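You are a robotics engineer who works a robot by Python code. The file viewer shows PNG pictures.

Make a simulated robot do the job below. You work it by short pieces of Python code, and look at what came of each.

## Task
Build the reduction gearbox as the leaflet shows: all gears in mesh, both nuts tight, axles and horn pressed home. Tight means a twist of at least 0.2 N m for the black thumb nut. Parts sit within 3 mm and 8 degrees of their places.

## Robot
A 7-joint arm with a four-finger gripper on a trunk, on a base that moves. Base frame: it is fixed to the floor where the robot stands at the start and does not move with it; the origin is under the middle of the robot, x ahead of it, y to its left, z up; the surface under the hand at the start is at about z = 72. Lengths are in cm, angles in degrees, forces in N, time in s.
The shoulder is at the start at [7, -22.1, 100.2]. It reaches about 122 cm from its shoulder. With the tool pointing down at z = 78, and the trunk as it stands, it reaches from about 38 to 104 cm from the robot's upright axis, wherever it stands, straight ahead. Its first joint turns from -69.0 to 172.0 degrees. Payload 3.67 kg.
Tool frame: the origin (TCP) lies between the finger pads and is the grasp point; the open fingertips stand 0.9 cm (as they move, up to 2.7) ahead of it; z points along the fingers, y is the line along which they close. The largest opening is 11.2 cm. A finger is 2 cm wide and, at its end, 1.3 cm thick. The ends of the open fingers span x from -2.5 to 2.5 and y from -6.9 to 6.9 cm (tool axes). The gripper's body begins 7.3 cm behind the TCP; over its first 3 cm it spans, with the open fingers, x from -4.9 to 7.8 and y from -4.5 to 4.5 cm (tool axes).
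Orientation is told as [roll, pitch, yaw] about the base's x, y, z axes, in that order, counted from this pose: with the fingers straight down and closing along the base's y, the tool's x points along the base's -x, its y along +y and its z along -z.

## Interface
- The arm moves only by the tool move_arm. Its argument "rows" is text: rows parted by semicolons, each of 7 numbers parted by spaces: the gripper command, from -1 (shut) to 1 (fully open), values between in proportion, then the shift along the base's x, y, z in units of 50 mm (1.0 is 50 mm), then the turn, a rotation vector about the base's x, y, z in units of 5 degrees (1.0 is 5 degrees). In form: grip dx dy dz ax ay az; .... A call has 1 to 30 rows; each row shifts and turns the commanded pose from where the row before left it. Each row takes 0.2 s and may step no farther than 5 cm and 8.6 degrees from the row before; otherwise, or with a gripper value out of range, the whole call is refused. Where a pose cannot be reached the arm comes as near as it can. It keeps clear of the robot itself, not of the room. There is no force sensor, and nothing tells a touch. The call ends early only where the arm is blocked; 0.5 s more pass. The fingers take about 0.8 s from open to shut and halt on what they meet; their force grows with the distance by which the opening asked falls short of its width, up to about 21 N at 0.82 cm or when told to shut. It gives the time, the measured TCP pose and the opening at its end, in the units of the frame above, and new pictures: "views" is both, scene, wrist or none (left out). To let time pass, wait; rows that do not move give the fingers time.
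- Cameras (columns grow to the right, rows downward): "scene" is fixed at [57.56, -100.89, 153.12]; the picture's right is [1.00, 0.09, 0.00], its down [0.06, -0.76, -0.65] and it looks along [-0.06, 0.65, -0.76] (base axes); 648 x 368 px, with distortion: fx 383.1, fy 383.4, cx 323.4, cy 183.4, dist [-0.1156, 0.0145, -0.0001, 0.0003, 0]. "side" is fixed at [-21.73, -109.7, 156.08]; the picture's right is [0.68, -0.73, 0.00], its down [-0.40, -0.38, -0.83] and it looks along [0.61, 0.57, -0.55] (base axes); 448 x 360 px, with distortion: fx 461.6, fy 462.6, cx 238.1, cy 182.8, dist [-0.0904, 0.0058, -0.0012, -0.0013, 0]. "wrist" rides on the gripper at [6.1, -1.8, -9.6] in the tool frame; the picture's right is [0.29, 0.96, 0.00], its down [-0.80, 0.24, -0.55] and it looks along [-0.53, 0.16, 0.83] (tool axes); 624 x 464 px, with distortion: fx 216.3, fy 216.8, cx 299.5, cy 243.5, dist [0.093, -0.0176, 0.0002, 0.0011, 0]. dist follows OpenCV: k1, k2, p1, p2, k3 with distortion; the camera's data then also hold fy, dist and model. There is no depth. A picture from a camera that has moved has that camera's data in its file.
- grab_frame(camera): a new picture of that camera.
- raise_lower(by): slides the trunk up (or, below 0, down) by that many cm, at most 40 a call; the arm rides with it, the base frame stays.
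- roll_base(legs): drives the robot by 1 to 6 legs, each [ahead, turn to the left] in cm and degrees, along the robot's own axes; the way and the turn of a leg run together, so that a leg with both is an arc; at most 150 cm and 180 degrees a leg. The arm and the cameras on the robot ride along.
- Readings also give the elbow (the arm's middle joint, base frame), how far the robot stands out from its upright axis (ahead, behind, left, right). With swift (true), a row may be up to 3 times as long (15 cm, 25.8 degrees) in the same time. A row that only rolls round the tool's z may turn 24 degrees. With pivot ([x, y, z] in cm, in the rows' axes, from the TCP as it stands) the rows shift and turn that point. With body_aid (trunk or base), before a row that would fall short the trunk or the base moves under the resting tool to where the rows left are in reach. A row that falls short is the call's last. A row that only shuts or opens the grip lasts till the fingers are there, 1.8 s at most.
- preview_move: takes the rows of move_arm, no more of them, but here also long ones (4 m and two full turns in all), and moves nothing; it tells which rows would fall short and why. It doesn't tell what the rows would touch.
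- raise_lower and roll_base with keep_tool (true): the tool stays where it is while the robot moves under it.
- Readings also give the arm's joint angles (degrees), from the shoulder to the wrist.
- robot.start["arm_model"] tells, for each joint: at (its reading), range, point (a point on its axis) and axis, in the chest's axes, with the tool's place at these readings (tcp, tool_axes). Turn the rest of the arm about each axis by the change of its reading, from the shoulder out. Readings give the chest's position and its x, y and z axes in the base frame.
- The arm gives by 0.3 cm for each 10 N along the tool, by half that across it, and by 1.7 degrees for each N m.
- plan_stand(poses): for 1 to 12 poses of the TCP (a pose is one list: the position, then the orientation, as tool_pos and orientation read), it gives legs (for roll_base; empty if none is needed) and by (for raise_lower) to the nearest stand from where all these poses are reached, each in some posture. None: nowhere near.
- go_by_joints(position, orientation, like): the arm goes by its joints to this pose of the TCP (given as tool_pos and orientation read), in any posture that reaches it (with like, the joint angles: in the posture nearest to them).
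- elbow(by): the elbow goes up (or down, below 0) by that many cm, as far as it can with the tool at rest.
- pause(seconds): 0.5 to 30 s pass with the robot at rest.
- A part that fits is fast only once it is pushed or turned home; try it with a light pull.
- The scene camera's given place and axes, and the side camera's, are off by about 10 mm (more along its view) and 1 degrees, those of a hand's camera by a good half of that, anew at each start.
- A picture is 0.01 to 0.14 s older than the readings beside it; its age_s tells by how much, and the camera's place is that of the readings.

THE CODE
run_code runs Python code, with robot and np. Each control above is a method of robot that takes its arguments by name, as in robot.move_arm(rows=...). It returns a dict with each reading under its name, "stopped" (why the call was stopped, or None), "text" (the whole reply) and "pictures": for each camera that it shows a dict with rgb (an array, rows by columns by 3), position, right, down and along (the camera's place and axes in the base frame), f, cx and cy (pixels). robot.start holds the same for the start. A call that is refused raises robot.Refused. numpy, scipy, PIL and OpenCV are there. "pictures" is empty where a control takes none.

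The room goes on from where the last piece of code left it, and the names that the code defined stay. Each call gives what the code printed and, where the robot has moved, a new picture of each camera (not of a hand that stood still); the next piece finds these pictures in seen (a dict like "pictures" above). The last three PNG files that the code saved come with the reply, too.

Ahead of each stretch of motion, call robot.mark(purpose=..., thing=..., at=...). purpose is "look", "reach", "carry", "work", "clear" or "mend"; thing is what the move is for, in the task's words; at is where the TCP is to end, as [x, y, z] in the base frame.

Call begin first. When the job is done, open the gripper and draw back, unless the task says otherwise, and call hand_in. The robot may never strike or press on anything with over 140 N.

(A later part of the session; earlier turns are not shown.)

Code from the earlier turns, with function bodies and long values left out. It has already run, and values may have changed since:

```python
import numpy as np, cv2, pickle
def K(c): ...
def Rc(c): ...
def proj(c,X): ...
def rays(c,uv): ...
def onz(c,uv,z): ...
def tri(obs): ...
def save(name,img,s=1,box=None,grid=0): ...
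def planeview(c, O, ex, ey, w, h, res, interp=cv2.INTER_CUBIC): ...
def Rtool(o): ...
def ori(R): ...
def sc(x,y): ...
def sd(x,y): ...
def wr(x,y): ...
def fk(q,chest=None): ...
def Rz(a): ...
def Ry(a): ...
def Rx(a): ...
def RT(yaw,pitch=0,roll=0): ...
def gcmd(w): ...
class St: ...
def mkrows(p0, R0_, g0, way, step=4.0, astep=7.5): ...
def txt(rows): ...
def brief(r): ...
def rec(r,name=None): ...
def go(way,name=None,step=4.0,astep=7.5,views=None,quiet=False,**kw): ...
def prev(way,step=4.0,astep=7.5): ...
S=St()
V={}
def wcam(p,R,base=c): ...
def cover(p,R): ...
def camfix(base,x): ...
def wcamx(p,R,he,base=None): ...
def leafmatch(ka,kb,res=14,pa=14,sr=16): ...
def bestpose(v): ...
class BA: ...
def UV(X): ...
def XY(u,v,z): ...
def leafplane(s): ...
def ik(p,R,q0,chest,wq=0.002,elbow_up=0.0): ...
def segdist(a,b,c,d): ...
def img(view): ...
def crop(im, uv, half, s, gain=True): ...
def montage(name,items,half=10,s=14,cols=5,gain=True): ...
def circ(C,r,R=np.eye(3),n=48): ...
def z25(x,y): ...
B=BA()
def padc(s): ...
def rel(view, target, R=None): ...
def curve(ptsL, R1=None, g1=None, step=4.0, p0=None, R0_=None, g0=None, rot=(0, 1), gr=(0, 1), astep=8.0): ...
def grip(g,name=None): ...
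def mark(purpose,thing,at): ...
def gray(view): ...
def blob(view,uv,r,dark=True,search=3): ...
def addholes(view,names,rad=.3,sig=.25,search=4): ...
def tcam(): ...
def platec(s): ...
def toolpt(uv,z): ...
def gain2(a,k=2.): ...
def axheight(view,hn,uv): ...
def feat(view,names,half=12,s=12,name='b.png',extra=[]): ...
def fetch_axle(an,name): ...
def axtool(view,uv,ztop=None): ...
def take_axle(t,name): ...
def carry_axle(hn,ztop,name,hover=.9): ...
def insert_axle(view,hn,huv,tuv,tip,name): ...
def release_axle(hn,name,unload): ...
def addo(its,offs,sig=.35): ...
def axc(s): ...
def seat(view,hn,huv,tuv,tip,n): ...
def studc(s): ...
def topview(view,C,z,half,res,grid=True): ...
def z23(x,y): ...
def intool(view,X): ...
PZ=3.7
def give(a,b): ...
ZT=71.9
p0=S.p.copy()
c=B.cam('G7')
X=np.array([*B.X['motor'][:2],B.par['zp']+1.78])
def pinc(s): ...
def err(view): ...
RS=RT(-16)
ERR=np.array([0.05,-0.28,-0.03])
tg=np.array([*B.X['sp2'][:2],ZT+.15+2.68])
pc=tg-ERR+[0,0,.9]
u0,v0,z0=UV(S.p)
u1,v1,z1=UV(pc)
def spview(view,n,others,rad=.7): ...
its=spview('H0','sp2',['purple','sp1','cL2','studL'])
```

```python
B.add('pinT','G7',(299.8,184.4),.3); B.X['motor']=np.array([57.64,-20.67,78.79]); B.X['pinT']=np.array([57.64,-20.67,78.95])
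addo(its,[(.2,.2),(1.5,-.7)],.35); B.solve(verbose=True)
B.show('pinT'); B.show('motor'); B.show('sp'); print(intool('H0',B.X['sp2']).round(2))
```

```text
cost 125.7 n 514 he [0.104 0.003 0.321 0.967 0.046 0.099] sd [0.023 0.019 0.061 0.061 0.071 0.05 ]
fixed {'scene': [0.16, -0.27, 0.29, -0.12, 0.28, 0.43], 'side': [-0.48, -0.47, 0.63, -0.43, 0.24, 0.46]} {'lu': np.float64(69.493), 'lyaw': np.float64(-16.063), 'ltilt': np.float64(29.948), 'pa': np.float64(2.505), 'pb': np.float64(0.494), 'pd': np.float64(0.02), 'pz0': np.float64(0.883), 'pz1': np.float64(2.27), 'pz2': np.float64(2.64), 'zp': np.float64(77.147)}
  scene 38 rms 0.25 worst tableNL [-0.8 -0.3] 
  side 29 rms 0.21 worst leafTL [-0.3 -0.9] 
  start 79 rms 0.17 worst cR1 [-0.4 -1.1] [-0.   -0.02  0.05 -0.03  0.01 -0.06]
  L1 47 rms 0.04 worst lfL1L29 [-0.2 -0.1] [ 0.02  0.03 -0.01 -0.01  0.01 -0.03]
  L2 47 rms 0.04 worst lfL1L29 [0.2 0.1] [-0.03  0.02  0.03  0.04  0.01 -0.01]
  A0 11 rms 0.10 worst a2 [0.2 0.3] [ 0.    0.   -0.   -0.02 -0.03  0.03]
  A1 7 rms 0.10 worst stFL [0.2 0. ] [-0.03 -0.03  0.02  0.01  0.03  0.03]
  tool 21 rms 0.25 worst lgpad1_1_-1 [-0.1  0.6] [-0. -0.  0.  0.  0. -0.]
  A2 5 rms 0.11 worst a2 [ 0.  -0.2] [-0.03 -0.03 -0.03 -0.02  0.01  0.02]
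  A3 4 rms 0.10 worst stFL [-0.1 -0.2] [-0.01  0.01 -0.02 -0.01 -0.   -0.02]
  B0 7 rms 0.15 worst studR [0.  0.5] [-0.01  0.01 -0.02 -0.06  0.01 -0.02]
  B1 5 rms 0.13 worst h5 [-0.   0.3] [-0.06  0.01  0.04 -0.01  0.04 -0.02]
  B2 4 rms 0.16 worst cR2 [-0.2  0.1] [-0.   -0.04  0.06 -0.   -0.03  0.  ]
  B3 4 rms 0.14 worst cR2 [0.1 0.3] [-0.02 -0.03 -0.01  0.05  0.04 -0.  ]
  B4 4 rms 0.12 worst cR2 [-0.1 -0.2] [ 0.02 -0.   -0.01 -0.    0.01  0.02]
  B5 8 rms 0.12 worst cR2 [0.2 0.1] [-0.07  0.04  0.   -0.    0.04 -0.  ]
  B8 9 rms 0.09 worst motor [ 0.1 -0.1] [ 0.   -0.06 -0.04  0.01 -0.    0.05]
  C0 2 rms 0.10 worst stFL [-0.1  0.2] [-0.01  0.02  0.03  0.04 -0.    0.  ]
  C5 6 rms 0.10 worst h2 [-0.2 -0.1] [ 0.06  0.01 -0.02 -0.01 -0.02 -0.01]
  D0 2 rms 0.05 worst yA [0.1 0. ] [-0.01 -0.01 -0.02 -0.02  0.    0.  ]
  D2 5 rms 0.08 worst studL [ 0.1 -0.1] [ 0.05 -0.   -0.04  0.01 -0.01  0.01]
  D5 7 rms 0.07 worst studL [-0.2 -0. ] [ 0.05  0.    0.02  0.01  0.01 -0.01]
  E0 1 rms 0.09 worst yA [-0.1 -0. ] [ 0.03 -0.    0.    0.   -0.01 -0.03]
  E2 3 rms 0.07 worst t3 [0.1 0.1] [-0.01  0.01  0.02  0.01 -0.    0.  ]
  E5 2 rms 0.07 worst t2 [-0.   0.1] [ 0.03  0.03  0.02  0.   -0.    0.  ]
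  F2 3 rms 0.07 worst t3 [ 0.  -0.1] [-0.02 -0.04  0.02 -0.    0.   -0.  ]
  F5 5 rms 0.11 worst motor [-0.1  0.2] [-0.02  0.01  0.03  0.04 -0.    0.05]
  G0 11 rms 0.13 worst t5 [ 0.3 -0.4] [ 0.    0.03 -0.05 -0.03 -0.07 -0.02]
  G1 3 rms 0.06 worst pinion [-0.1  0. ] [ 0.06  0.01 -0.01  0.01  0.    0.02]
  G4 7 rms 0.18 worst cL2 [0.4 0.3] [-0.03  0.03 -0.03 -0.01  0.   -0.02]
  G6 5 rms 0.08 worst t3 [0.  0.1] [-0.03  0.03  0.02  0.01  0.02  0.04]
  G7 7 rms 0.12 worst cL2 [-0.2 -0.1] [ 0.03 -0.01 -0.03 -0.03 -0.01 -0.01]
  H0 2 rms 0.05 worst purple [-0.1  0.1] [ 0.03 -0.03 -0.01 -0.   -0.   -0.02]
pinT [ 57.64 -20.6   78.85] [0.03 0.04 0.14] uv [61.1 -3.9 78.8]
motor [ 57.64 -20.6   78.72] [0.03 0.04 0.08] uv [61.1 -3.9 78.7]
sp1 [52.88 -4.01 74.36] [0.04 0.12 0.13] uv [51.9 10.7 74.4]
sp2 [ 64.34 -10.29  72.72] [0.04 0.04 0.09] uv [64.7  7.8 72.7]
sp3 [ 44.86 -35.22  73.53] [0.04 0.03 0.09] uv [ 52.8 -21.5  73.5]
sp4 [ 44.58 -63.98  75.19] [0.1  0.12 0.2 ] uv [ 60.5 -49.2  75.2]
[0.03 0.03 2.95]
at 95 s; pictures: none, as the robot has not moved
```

```python
def take_sp(view,n,ztcp,name):
    p,R=B.pose(view); tg=np.array([*B.X[n][:2],ztcp]); d=tg-p
    go([(S.p+d,None,gcmd(1.9),.6),(None,None,None)],name+'a'); r=grip(-1,name)
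    pz=(B.pose(name+'a')[0][2]+B.pose(name)[0][2])/2
    return pz-ZT   # tool z of the spacer's bottom
def to_axle(k,zb_,via,name,R=None,hover=.55,thing='spacer',feats=None):
    R=S.R if R is None else R
    tp=B.X['t%d'%k]; mark('carry',thing,[*tp[:2],B.par['zp']+zb_+.5]); pc=tp+[0,0,zb_+hover]-ERR
    r=go(curve(via+[pc+[0,0,1.4]],R1=R,step=3.6,rot=(.1,.85))+[(pc,None,None,1.4)],name)
    return feat(name,feats or ['t1','t2','t3','t4','t5','pinT','studL','studR','cL2','cR2'])
zb2=take_sp('H0','sp2',ZT+.15+2.68,'H1'); print(zb2)
assert .7<S.r['opening']<1.0
u0,v0,z0=UV(S.p)
its=to_axle(2,zb2,[XY(u0,v0,80),XY(64,5.5,86.8),XY(62.7,0,88.6),XY(61.4,-6.5,88.5)],'H2')
save('a.png',gain2(img('H2'),1.5),8,(250,160,370,260),grid=10)
```

```text
t 96.6 pos [64.31, -10.2, 74.67] ori [-0.3, 0.1, -16.1] open 1.82 q [136.9, -13.1, 5.2, 116.0, 16.6, -20.5, 13.3] chest [-0.06, -0.05, 106.13] stopped None
   err [ 0.06 -0.23 -0.05] [-0.26  0.18 -0.1 ]
t 97.2 pos [64.33, -10.22, 74.65] ori [-0.3, 0.1, -16.1] open 0.64 q [136.9, -13.1, 5.1, 116.0, 16.6, -20.5, 13.3] chest [-0.06, -0.05, 106.13] stopped None
2.7967147767959375
Traceback (most recent call last):
  File "code63", line 13, in <module>
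    assert .7<S.r['opening']<1.0
           ^^^^^^^^^^^^^^^^^^^^^
AssertionError
at 97 s; pictures: scene, wrist, side
```

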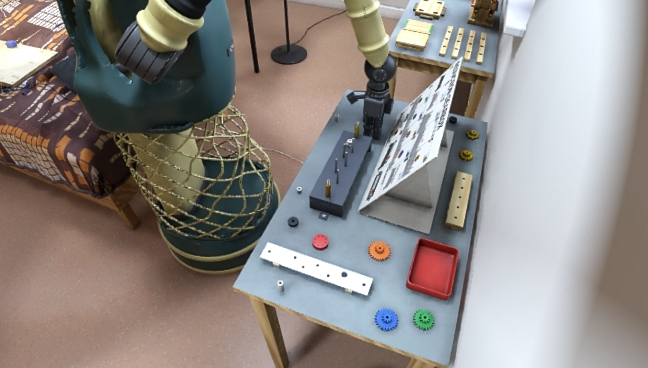

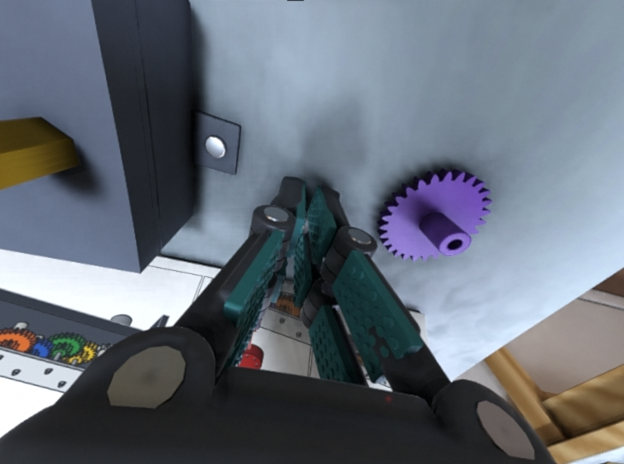

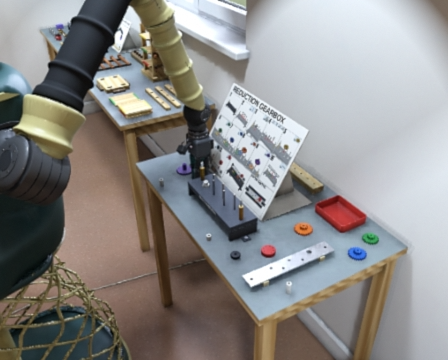

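```python
tc=tcam(); X=np.array([0,0,2.0])
montage('a.png',[(k,k,proj(tc,X)[0],[proj(tc,circ(X,.65)),proj(tc,circ(X,.32))]) for k in('H1a','H1')]+[('raw','H1',proj(tc,X)[0])],half=22,s=11)
```

```text
at 97 s; pictures: a.png
```

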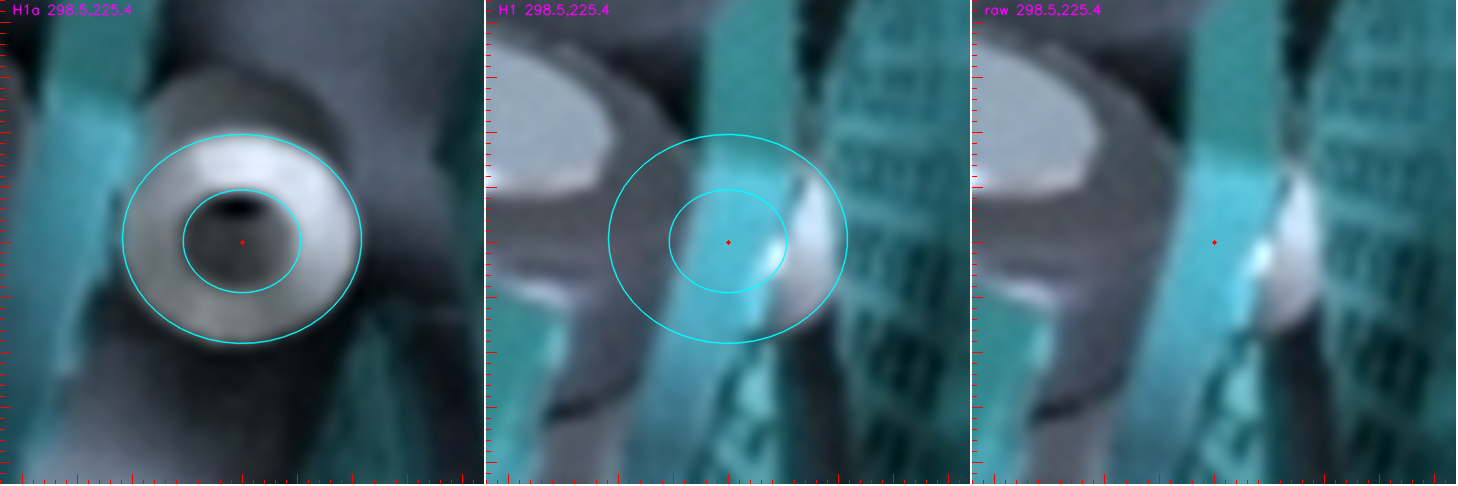

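```python
u0,v0,z0=UV(S.p)
its=to_axle(2,zb2,[XY(u0,v0,80),XY(64,5.5,86.8),XY(62.7,0,88.6),XY(61.4,-6.5,88.5)],'H2')
save('a.png',gain2(img('H2'),1.5),8,(250,160,370,260),grid=10)
```

```text
t 99.5 pos [56.14, -25.65, 85.93] ori [-0.3, 0.1, -16.1] open 0.64 q [152.6, -1.3, -5.3, 129.6, 8.3, -23.4, 4.4] chest [-0.09, -0.07, 106.14] stopped None
   err [ 0.01 -0.23  0.03] [-0.26  0.18 -0.1 ]
at 99 s; pictures: scene, wrist, side, b.png, a.png
```

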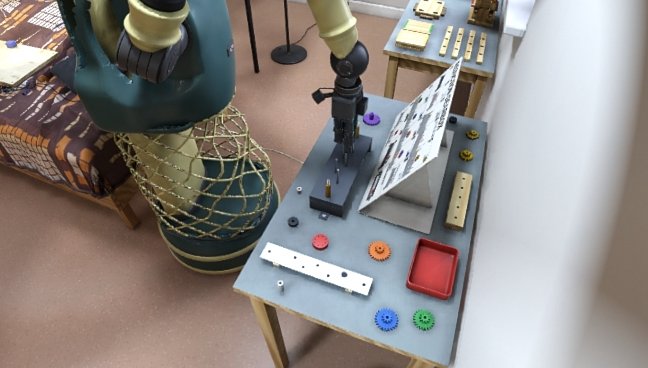

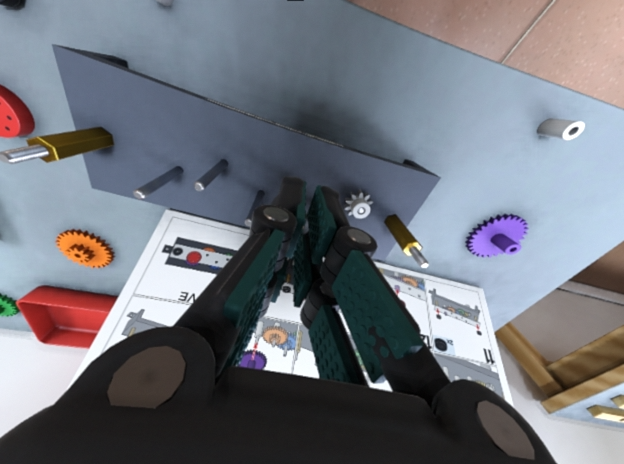

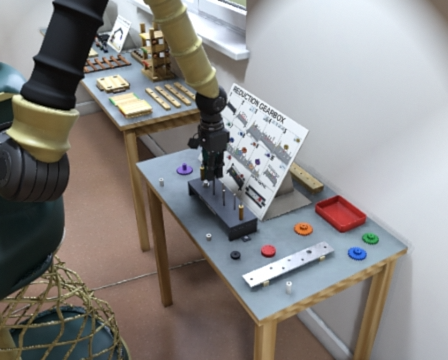

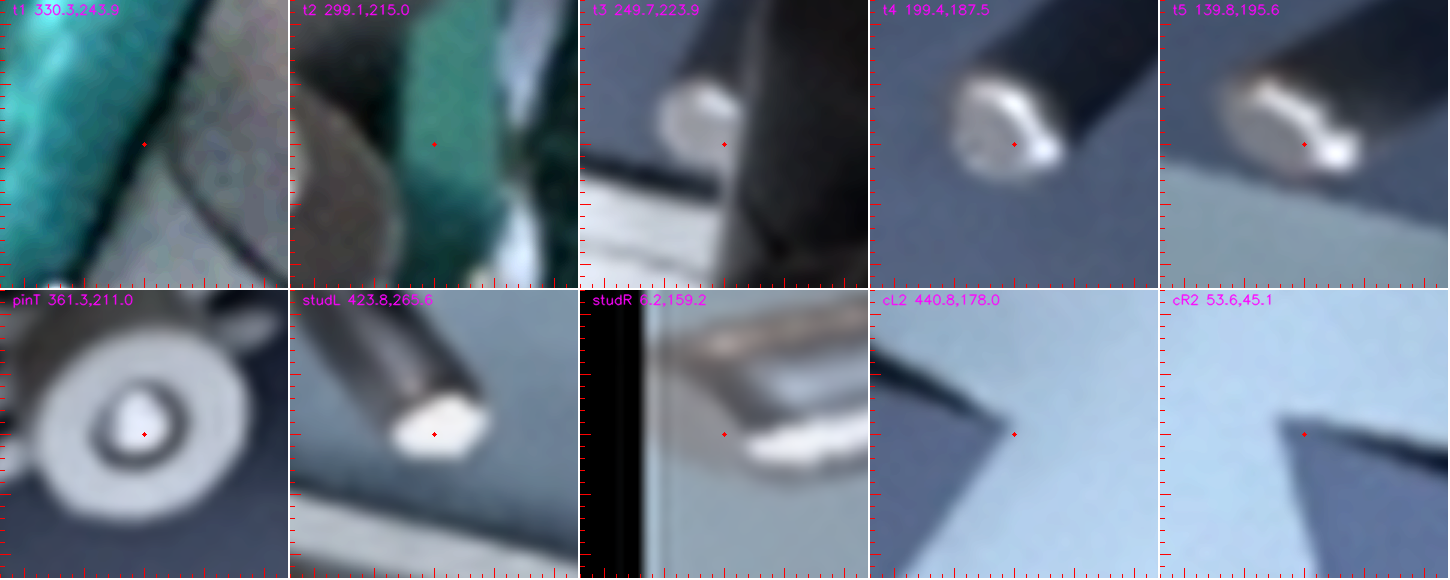

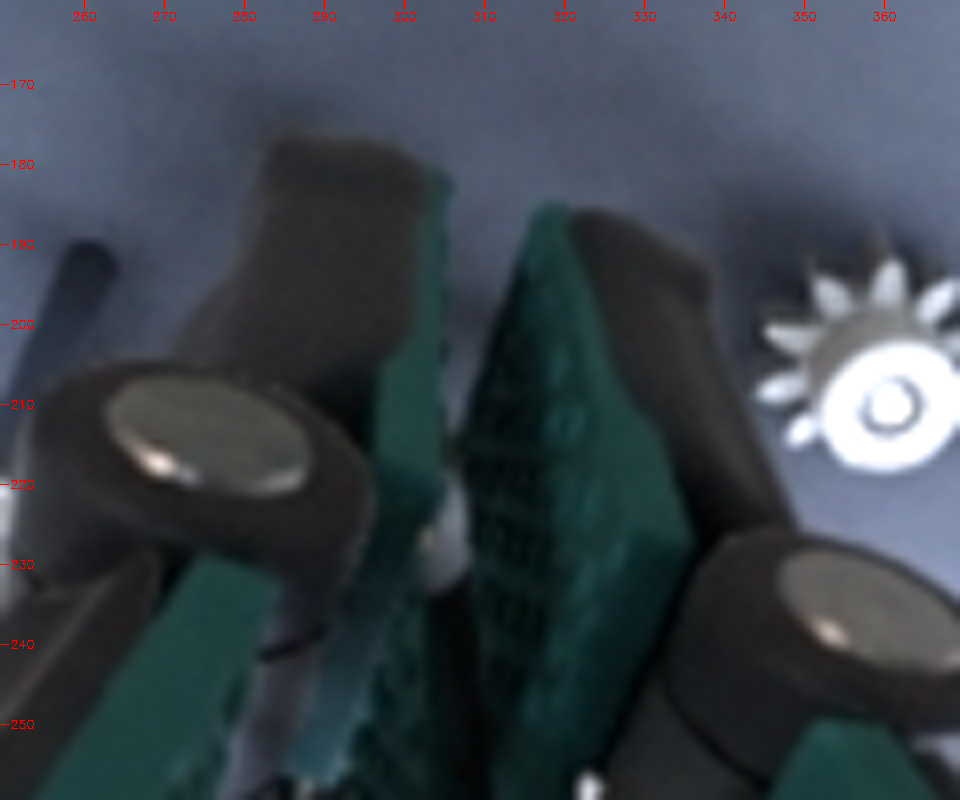

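```python
addo(its,[None,None,(-2.1,-1.4),(-1.6,-.9),(-2.4,-.9),(-.45,-.7),(.4,-.6),None,(-.6,-.8),(-2.1,-1.5)],.4); B.solve(verbose=False)
def thread(view,k,zb_,name,depth=.6,off=(0,0)):
    t=intool(view,B.X['t%d'%k]); print('axle in tool',t.round(2),B.dv[view].round(2))
    d=S.R@np.array([t[0]-off[0],t[1]-off[1],0]); gap=t[2]-zb_; p0=S.p+d
    r=go([(p0+[0,0,-(gap-.25)],None,None,.6),(p0+[0,0,-gap-depth],None,None,.25)],name)
    g=give(name,view); print('give',g); return g
g=thread('H2',2,zb2,'H3')
def strip(name,ks,box=(285,195,320,250),s=9,k=2.2): save(name,gain2(np.hstack([img(v)[box[1]:box[3],box[0]:box[2]] for v in ks]),k),s)
strip('a.png',['H1','H2','H3'])
```

```text
axle in tool [ 0.04 -0.05  3.37] [ 0.07  0.07 -0.02 -0.01  0.02 -0.02]
t 100.7 pos [56.25, -25.78, 84.62] ori [-0.3, 0.1, -16.1] open 0.64 q [151.2, -0.9, -5.2, 129.6, 8.4, -22.0, 4.3] chest [-0.07, -0.06, 106.13] stopped None
   err [ 0.17 -0.32 -0.1 ] [-0.26  0.18 -0.1 ]
give [ 0.02 -0.08 -0.08]
at 101 s; pictures: scene, wrist, side, a.png
```

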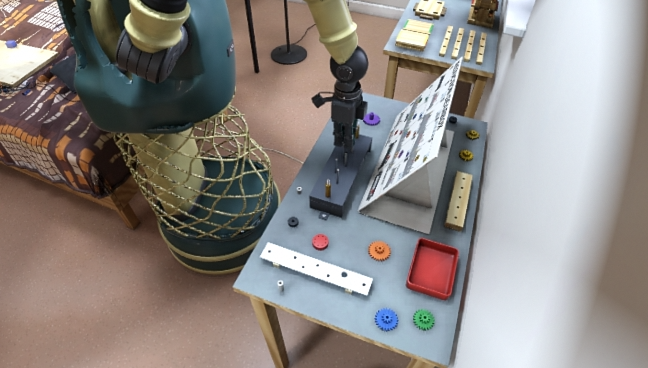

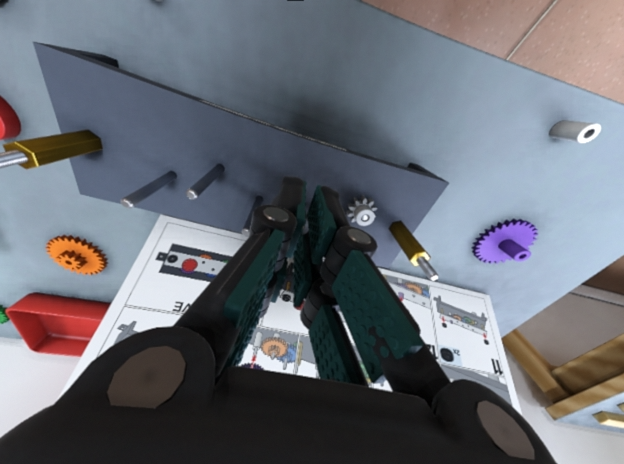

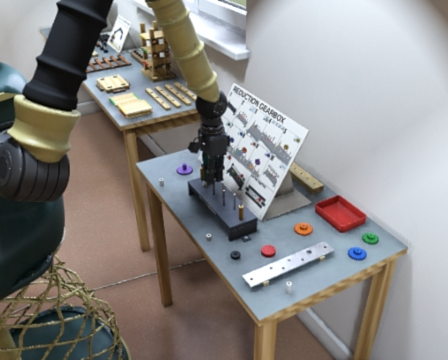

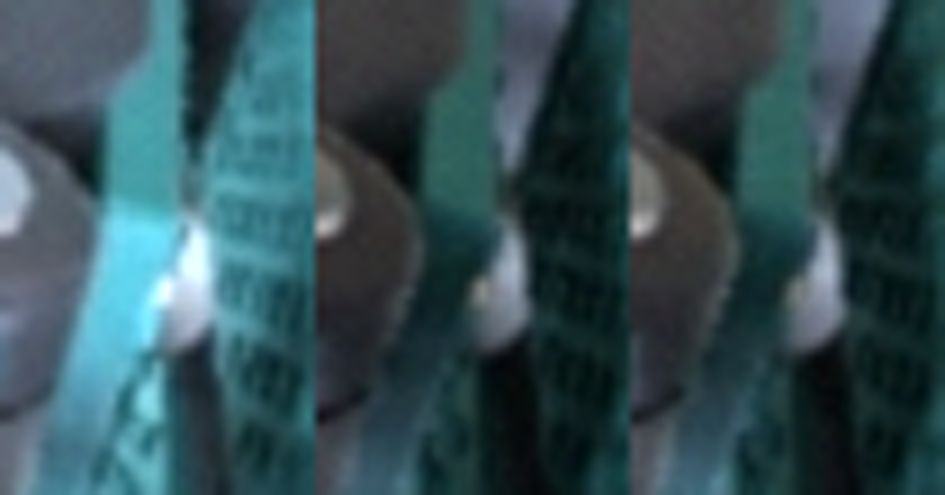

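```python
def drop_sp(view,ztcp,name):
    p,R=B.pose(view); pc=S.p+[0,0,ztcp-p[2]]
    r=go([(pc,None,None,1.2)],name); g=give(name,view); print('give',g); return g
def leave(thing,open1=1.15,rise=5.4):
    p0=S.p.copy(); mark('clear',thing,p0+[0,0,rise])
    go([(None,None,gcmd(open1)),(None,None,None),(p0+[0,0,rise],None,None,2.7)],quiet=True)
def reach_sp(n,zt,via,name,others,R=None,w=2.3,above=None):
    R=S.R if R is None else R
    tg=np.array([*B.X[n][:2],zt]); mark('reach','spacer',tg); above=(B.X[n][2]+2.68+.25-zt) if above is None else above
    pc=tg-ERR+[0,0,above]
    r=go(curve(via+[pc+[0,0,2.0]],R1=R,g1=gcmd(w),step=3.8,rot=(.1,.8),gr=(.15,.6))+[(pc,None,None,2.0)],name)
    return spview(name,n,others,rad=.65)
g=drop_sp('H3',B.par['zp']+.95+2.68,'H4'); assert abs(g[2])<.2
ERR=np.array([0.1,-0.27,-0.03])
leave('spacer')
u0,v0,z0=UV(S.p)
its=reach_sp('sp3',ZT+.6+2.68,[XY(u0-2.5,v0-2,87.2),XY(54.5,-17,85),XY(52.9,-21,80.5)],'I0',['cR2','cR1','studR','t5'])
```

```text
t 101.8 pos [56.22, -25.69, 80.59] ori [-0.2, 0.1, -16.2] open 0.64 q [146.7, -0.1, -4.7, 129.5, 8.5, -17.6, 4.1] chest [-0.03, -0.06, 106.13] stopped None
   err [ 0.14 -0.23 -0.27] [-0.16  0.15 -0.2 ]
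give [-0.01  0.08 -0.09]
t 105.4 pos [44.84, -35.46, 76.37] ori [0.1, -0.2, -16.2] open 2.23 q [145.7, 11.2, -15.8, 140.7, 1.0, -3.2, -4.2] chest [-0.04, -0.08, 106.13] stopped None
   err [ 0.08 -0.5  -0.13] [ 0.04 -0.22 -0.2 ]
at 105 s; pictures: scene, wrist, side, b.png
```

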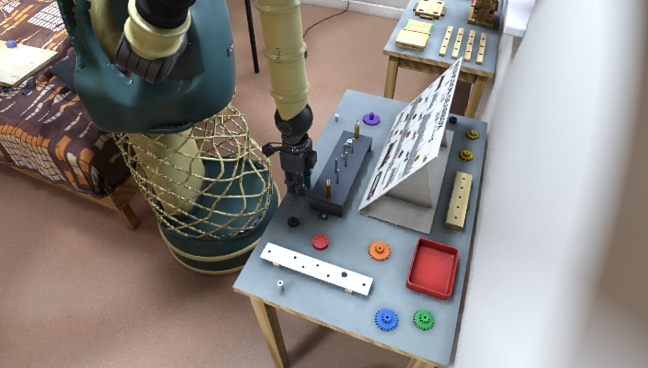

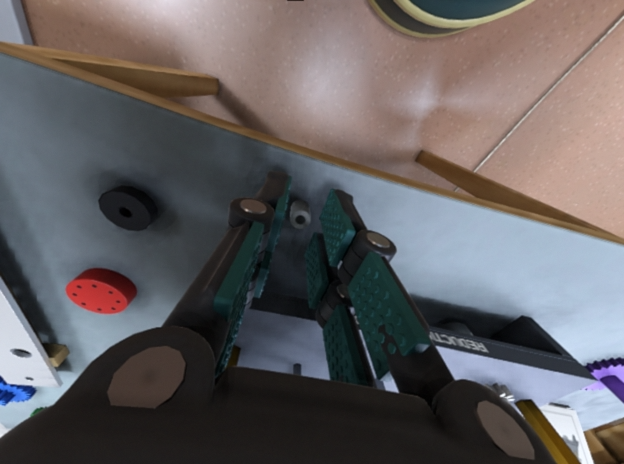

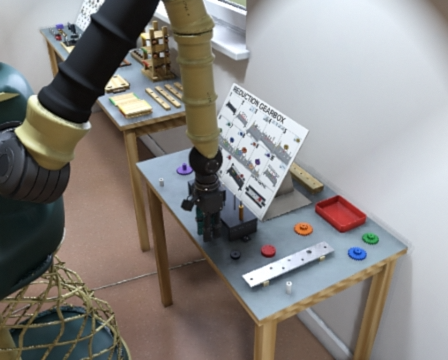

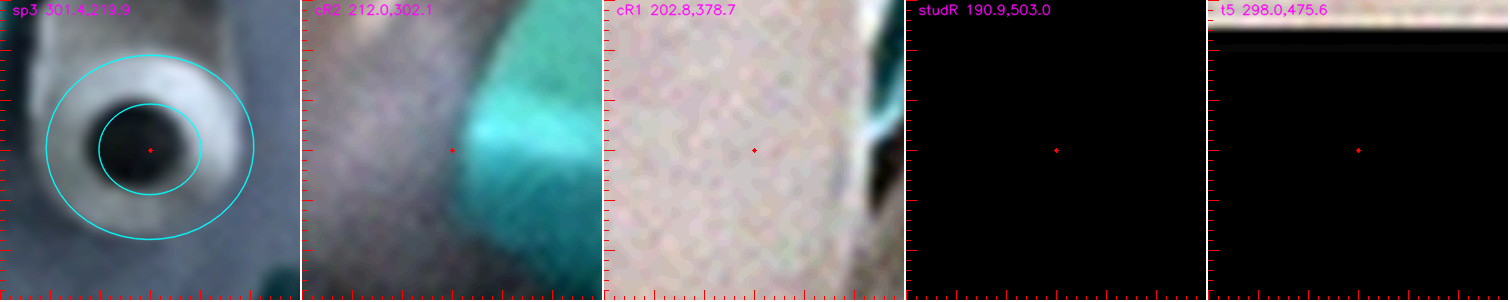

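```python
addo(its,[(-1.45,-.5)],.3)
nutuv,_,_=blob('I0',(125.5,211.5),5,search=3); B.add('nut1','I0',nutuv,.5); print(nutuv)
B.solve(verbose=False); print(intool('I0',B.X['sp3']).round(2)); B.show('nut')
zb3=take_sp('I0','sp3',ZT+.6+2.68,'I1'); print(zb3)
assert .55<S.r['opening']<.9
u0,v0,z0=UV(S.p)
its=to_axle(3,zb3,[XY(u0,v0+.3,81),XY(55,-18,86.8),XY(60,-13.8,88.6)],'I2')
strip('a.png',['I1a','I1','I2'])
```

```text
[124.83252972 211.98761006]
[0.04 0.09 2.73]
nut [91.08 -0.36 73.22] [0.06 0.31 0.2 ] uv [87.6 24.8 73.2]
nut1 [ 44.69 -45.74  73.3 ] [0.05 0.07 0.1 ] uv [ 55.6 -31.7  73.3]
t 106.1 pos [44.84, -35.27, 75.27] ori [0.1, -0.2, -16.2] open 1.83 q [144.2, 11.5, -15.3, 140.5, 1.1, -2.0, -4.1] chest [-0.05, -0.07, 106.13] stopped None
   err [ 0.08 -0.41 -0.14] [ 0.04 -0.22 -0.2 ]
t 106.7 pos [44.86, -35.3, 75.26] ori [0.2, -0.2, -16.2] open 0.69 q [144.2, 11.5, -15.3, 140.5, 1.1, -2.0, -4.1] chest [-0.07, -0.07, 106.13] stopped None
3.37184822333073
t 108.8 pos [56.99, -28.94, 86.37] ori [0.1, 0.0, -16.1] open 0.61 q [152.5, 0.8, -8.5, 128.1, 8.0, -24.7, 0.9] chest [-0.06, -0.05, 106.16] stopped None
   err [ 0.19 -0.2  -0.09] [ 0.1  -0.03 -0.1 ]
at 109 s; pictures: scene, wrist, side, b.png, a.png
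```

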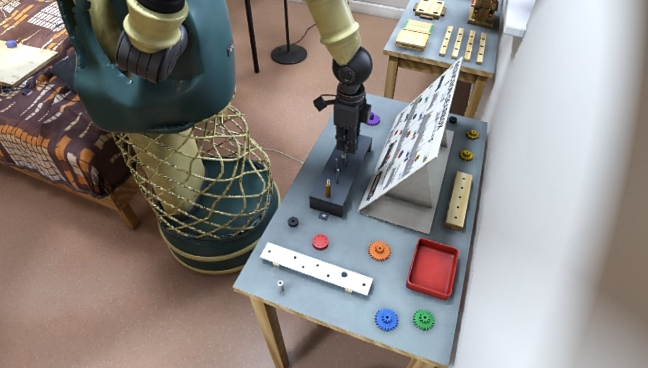

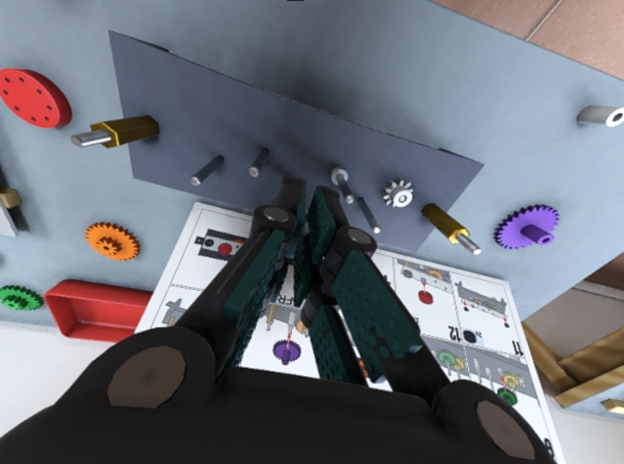

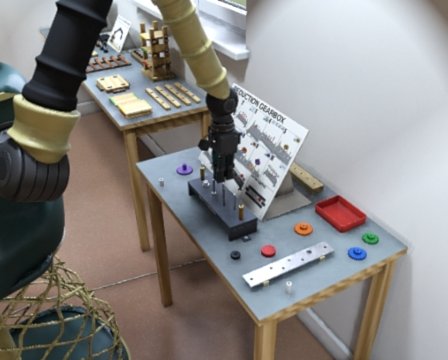

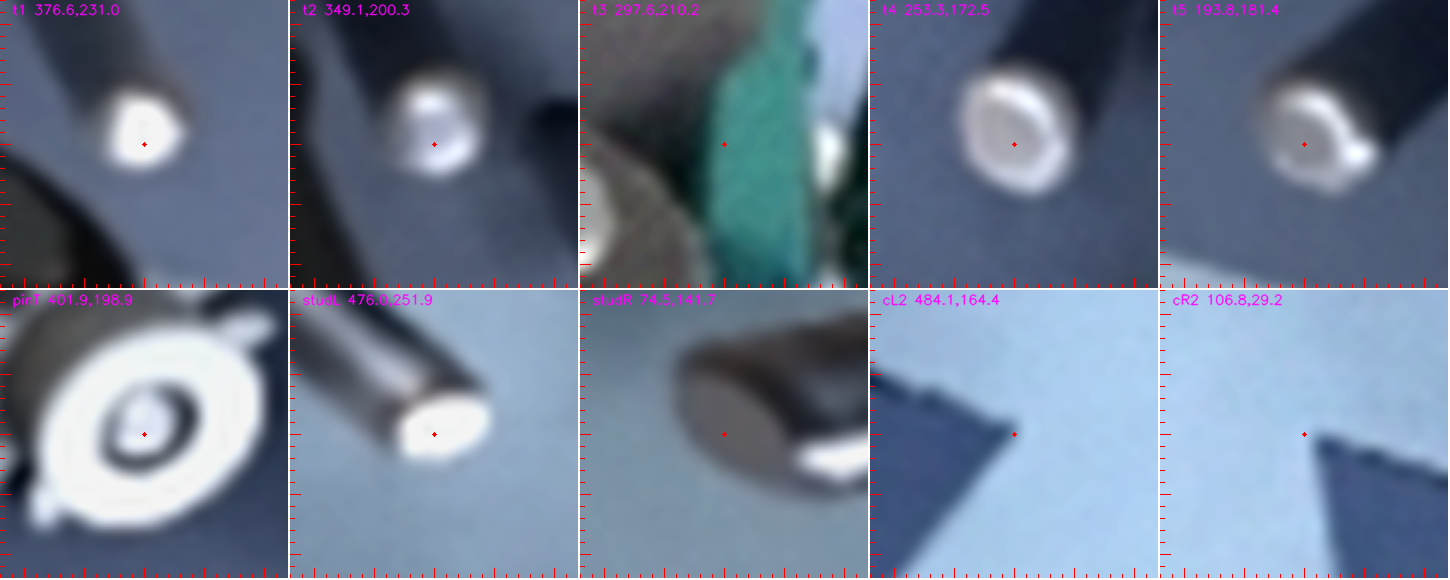

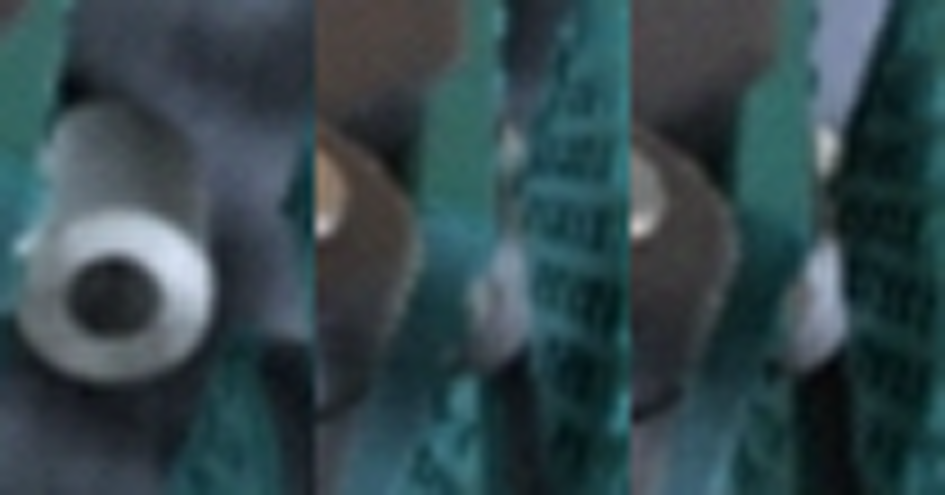

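```python
addo(its,[(.1,-.9),(0,-.9),None,(-.2,-.6),(.05,-.3),(.5,-.5),(.9,-.6),(.8,.1),(.3,-.3),(.6,-.1)],.4); B.solve(verbose=False)
g=thread('I2',3,zb3,'I3',depth=.8); assert abs(g[2])<.17
g=drop_sp('I3',B.par['zp']+.85+2.68,'I4'); assert abs(g[2])<.2
strip('a.png',['I2','I3','I4'])
leave('spacer',rise=5.6)
u0,v0,z0=UV(S.p)
its=reach_sp('sp1',ZT+.9+2.68,[XY(u0-2.5,v0+3,87.6),XY(54.5,2,86.5),XY(52.2,9.3,82.5)],'J0',['purple','cL2'])
```

```text
axle in tool [ 0.1  -0.09  3.88] [ 0.02 -0.01  0.02 -0.05  0.01 -0.07]
t 110.2 pos [56.83, -28.99, 85.08] ori [0.2, -0.1, -16.1] open 0.61 q [151.2, 1.3, -8.4, 128.4, 8.0, -23.0, 0.8] chest [-0.03, -0.07, 106.15] stopped None
   err [ 0.15 -0.19 -0.07] [ 0.16 -0.15 -0.1 ]
give [-0.04  0.02  0.02]
t 111.4 pos [56.81, -29.13, 80.5] ori [0.2, 0.0, -16.1] open 0.61 q [146.1, 2.4, -7.8, 128.2, 8.1, -18.0, 0.6] chest [-0.05, -0.05, 106.16] stopped None
   err [ 0.13 -0.33 -0.24] [ 0.19 -0.06 -0.1 ]
give [-0.01 -0.09 -0.14]
t 116.4 pos [52.99, -4.06, 77.37] ori [0.1, 0.1, -16.0] open 2.27 q [142.8, -7.6, 20.2, 128.9, -24.9, -15.1, 60.8] chest [-0.08, -0.05, 106.16] stopped None
   err [ 0.22 -0.32  0.05] [ 0.12  0.07 -0.  ]
at 116 s; pictures: scene, wrist, side, a.png, b.png
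```

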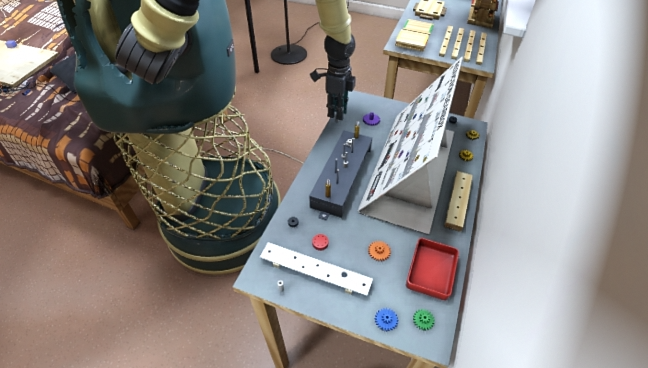

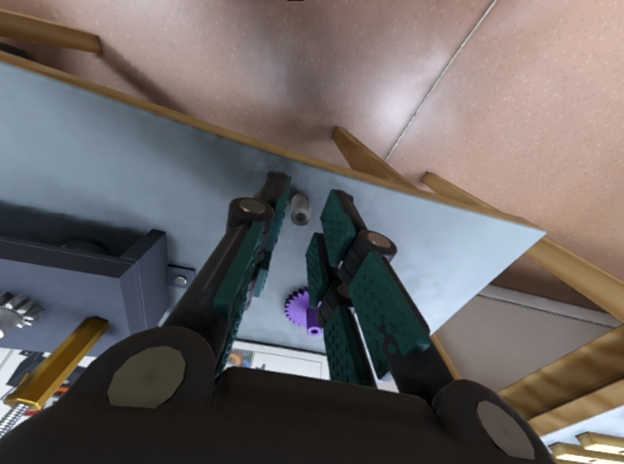

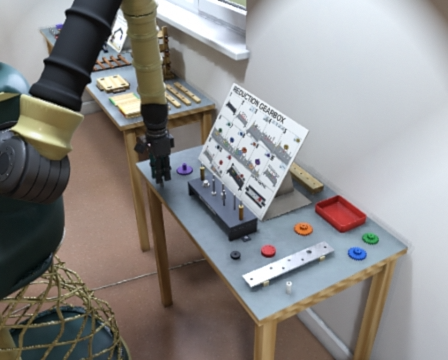

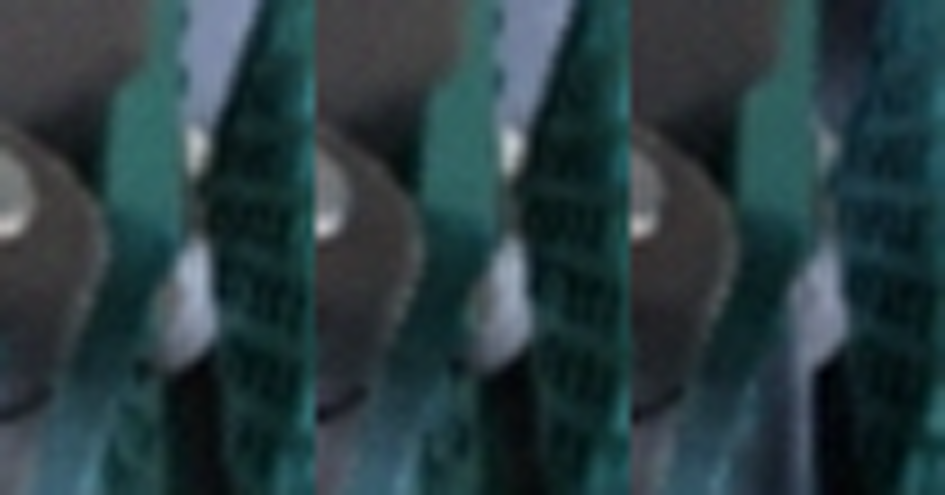

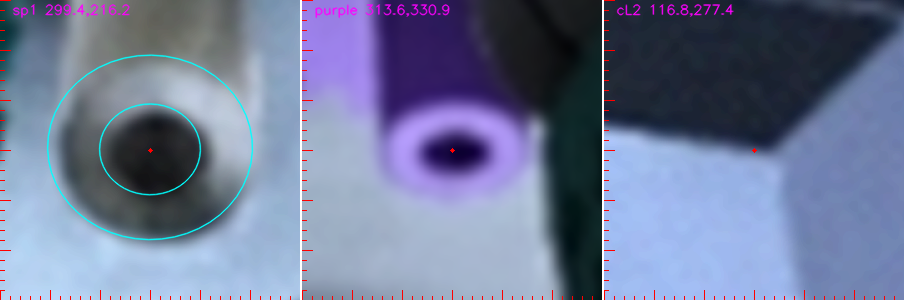

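```python
addo(its,[(.7,.6),(.3,.3),(2.3,.4)],.35); B.solve(verbose=False); print(intool('J0',B.X['sp1']).round(2))
zb1=take_sp('J0','sp1',ZT+.9+2.68,'J1'); print(zb1)
assert .55<S.r['opening']<.9
u0,v0,z0=UV(S.p); ERR=np.array([0.14,-0.26,-0.05])
its=to_axle(4,zb1,[XY(u0,v0,80.5),XY(53.3,5,86.5),XY(56.5,-6,89),XY(60.3,-13.8,89)],'J2')
strip('a.png',['J1a','J1','J2'])
```

```text
[0.06 0.09 3.03]
t 117.5 pos [52.77, -4.1, 75.34] ori [0.1, 0.2, -16.0] open 2.0 q [140.7, -9.1, 19.3, 128.6, -24.7, -12.9, 60.8] chest [-0.06, -0.06, 106.15] stopped None
   err [ 0.05 -0.46 -0.09] [ 0.15  0.16 -0.  ]
t 118.1 pos [52.77, -4.11, 75.34] ori [0.1, 0.2, -16.0] open 0.62 q [140.7, -9.1, 19.3, 128.6, -24.8, -12.8, 60.8] chest [-0.06, -0.05, 106.15] stopped None
3.464913397957318
t 121.6 pos [54.4, -31.69, 86.57] ori [0.1, 0.2, -16.0] open 0.55 q [156.1, 20.0, -2.2, 130.7, -37.9, -29.0, 39.8] chest [-0.06, -0.07, 106.18] stopped None
   err [ 0.04 -0.27  0.02] [ 0.15  0.16 -0.  ]
at 122 s; pictures: scene, wrist, side, b.png, a.png
```

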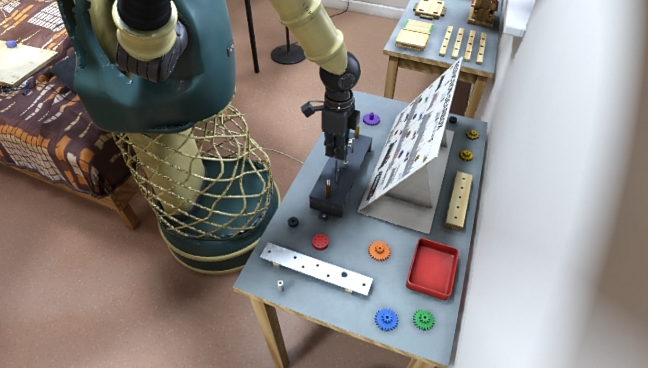

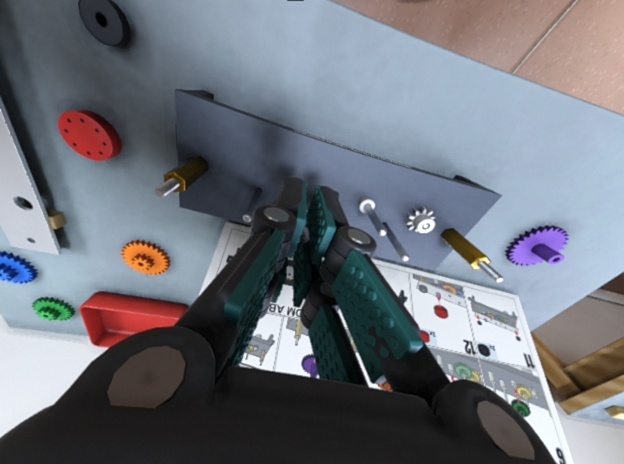

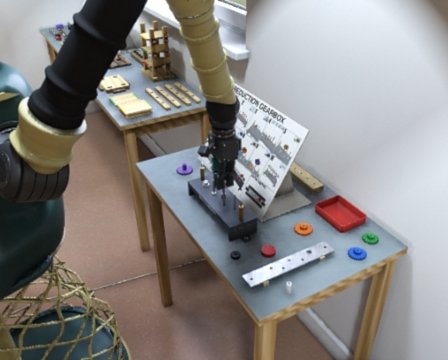

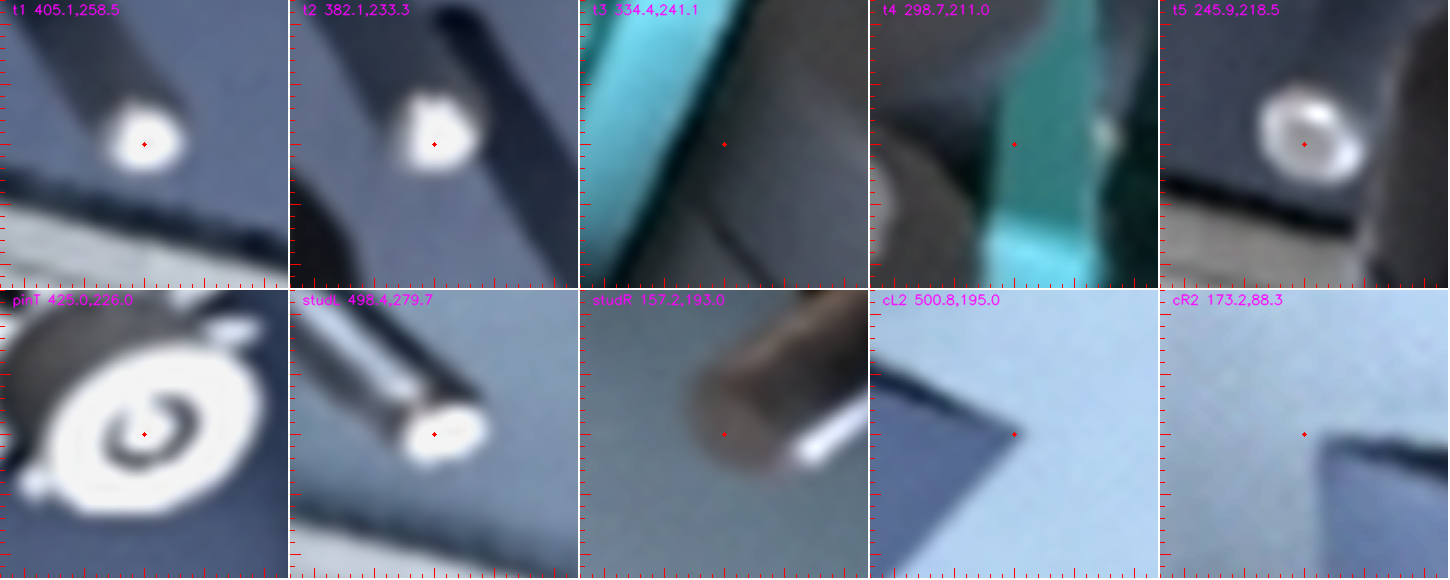

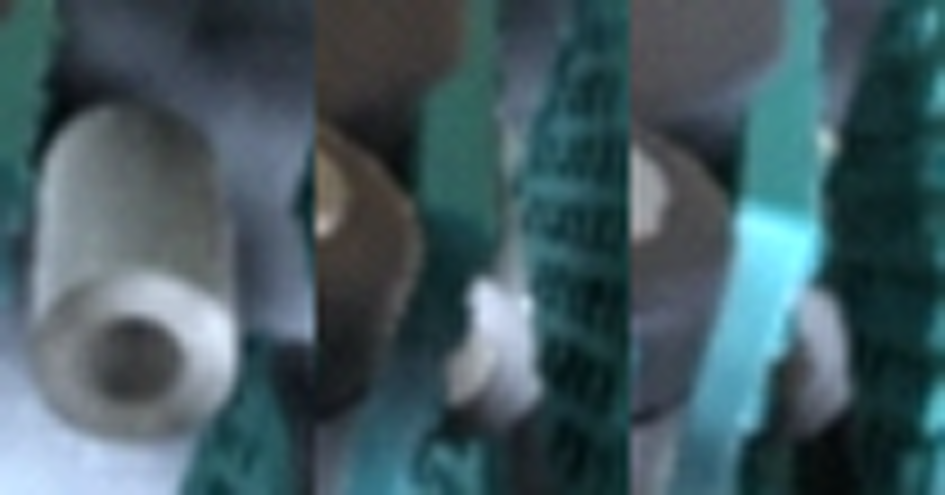

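```python
addo(its,[(.2,-.3),(.2,-.7),None,None,(.3,-.3),(.7,-.15),(.9,-.1),(.8,-.4),(1.1,0),(1.1,.1)],.4); B.solve(verbose=False)
g=thread('J2',4,zb1,'J3',depth=.8); assert abs(g[2])<.17
g=drop_sp('J3',B.par['zp']+zb1+.2,'J4'); assert abs(g[2])<.2
strip('a.png',['J2','J3','J4'])
leave('spacer',rise=5.6)
u0,v0,z0=UV(S.p)
its=reach_sp('sp4',ZT+1.5+2.68,[XY(u0-.5,v0-4,88),XY(60.3,-27,88),XY(60.4,-40,85.5),XY(60.5,-48,82.3)],'K0',['plate_big','plate_end','plate_end2','horn'])
```

```text
axle in tool [-0.03  0.05  4.07] [ 0.01 -0.02  0.02 -0.09  0.03 -0.03]
t 123.7 pos [54.51, -31.72, 85.13] ori [0.1, 0.2, -16.0] open 0.55 q [154.4, 19.7, -2.3, 130.7, -38.7, -27.3, 40.6] chest [-0.07, -0.07, 106.17] stopped None
   err [ 0.11 -0.34 -0.01] [ 0.15  0.16 -0.  ]
give [-0.03 -0.02 -0.  ]
t 124.9 pos [54.55, -31.72, 80.65] ori [0.2, 0.2, -16.0] open 0.55 q [149.0, 18.1, -3.2, 130.5, -40.3, -21.5, 42.0] chest [-0.06, -0.08, 106.11] stopped None
   err [ 0.15 -0.34 -0.16] [ 0.25  0.14 -0.  ]
give [ 0.03 -0.04 -0.13]
t 129.2 pos [44.55, -64.02, 78.14] ori [0.0, 0.1, -16.0] open 2.26 q [159.6, 37.1, -37.8, 119.9, -34.6, -24.4, -1.4] chest [-0.09, -0.07, 106.21] stopped None
   err [ 0.12 -0.28 -0.04] [ 0.03  0.1  -0.  ]
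at 129 s; pictures: scene, wrist, side, a.png, b.png
```

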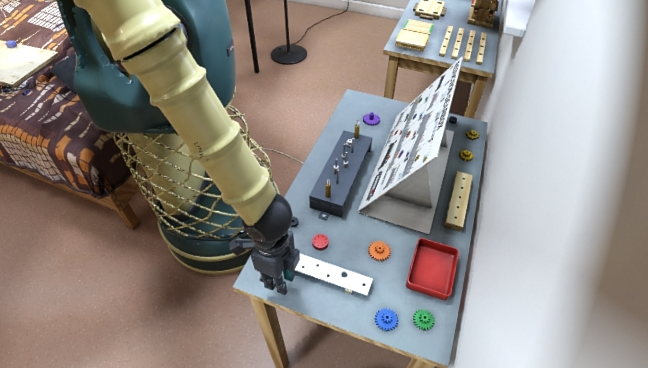

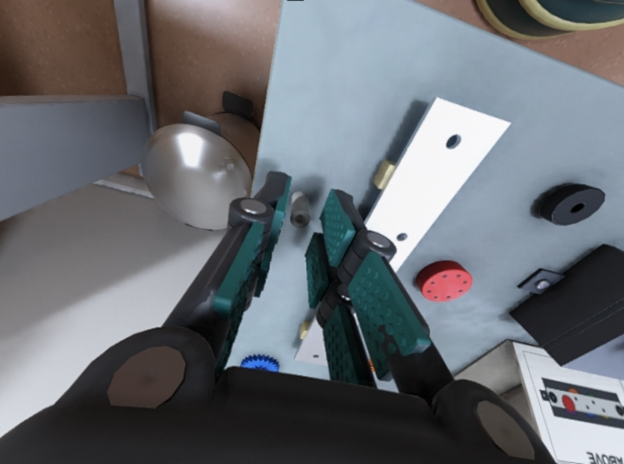

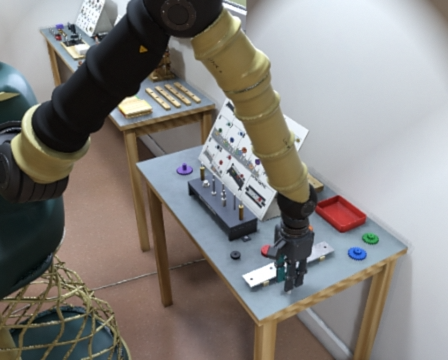

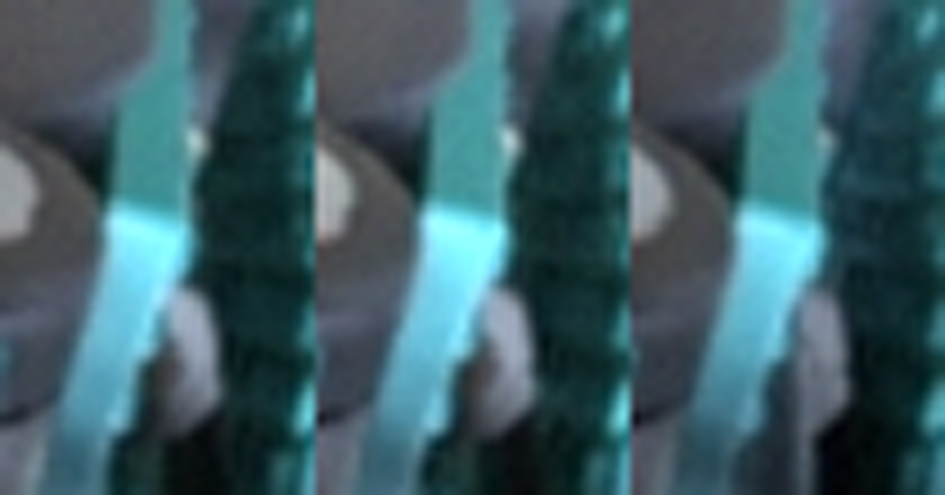

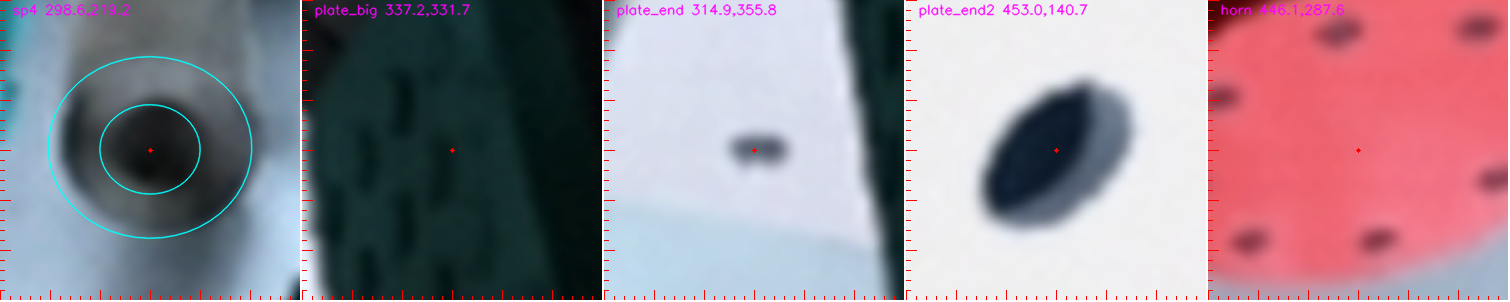

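```python
print(S.r['elbow'])
addo(its,[(.8,-.7),None,(.5,-.1),(.1,.5)],.35); B.solve(verbose=False); print(intool('K0',B.X['sp4']).round(2))
zb4=take_sp('K0','sp4',ZT+1.5+2.68,'K1'); print(zb4)
assert .5<S.r['opening']<.9
u0,v0,z0=UV(S.p); ERR=np.array([0.13,-0.3,-0.05])
its=to_axle(5,zb4,[XY(u0,v0+.3,80),XY(61,-41,86.5),XY(62,-30,89.7),XY(62.6,-20.5,89.7)],'K2')
strip('a.png',['K1a','K1','K2'])
```

```text
[23.61, -55.29, 142.9]
[-0.07  0.08  3.04]
t 130.5 pos [44.7, -64.11, 75.98] ori [0.1, 0.2, -16.0] open 1.97 q [156.9, 38.0, -37.0, 119.3, -34.8, -22.5, -1.0] chest [-0.07, -0.1, 106.2] stopped None
   err [ 0.18 -0.43 -0.09] [ 0.15  0.16 -0.  ]
t 131.1 pos [44.66, -64.04, 76.13] ori [0.1, 0.2, -16.0] open 0.69 q [156.8, 38.0, -36.9, 119.4, -34.8, -22.4, -1.0] chest [-0.02, -0.13, 106.19] stopped None
4.143613232785725
t 134.0 pos [54.98, -35.32, 87.21] ori [0.1, 0.1, -16.1] open 0.63 q [156.2, 13.8, -10.0, 128.8, -18.8, -26.5, 18.2] chest [-0.02, -0.11, 106.15] stopped None
   err [-0.03 -0.3   0.01] [ 0.12  0.07 -0.1 ]
at 134 s; pictures: scene, wrist, side, b.png, a.png
```

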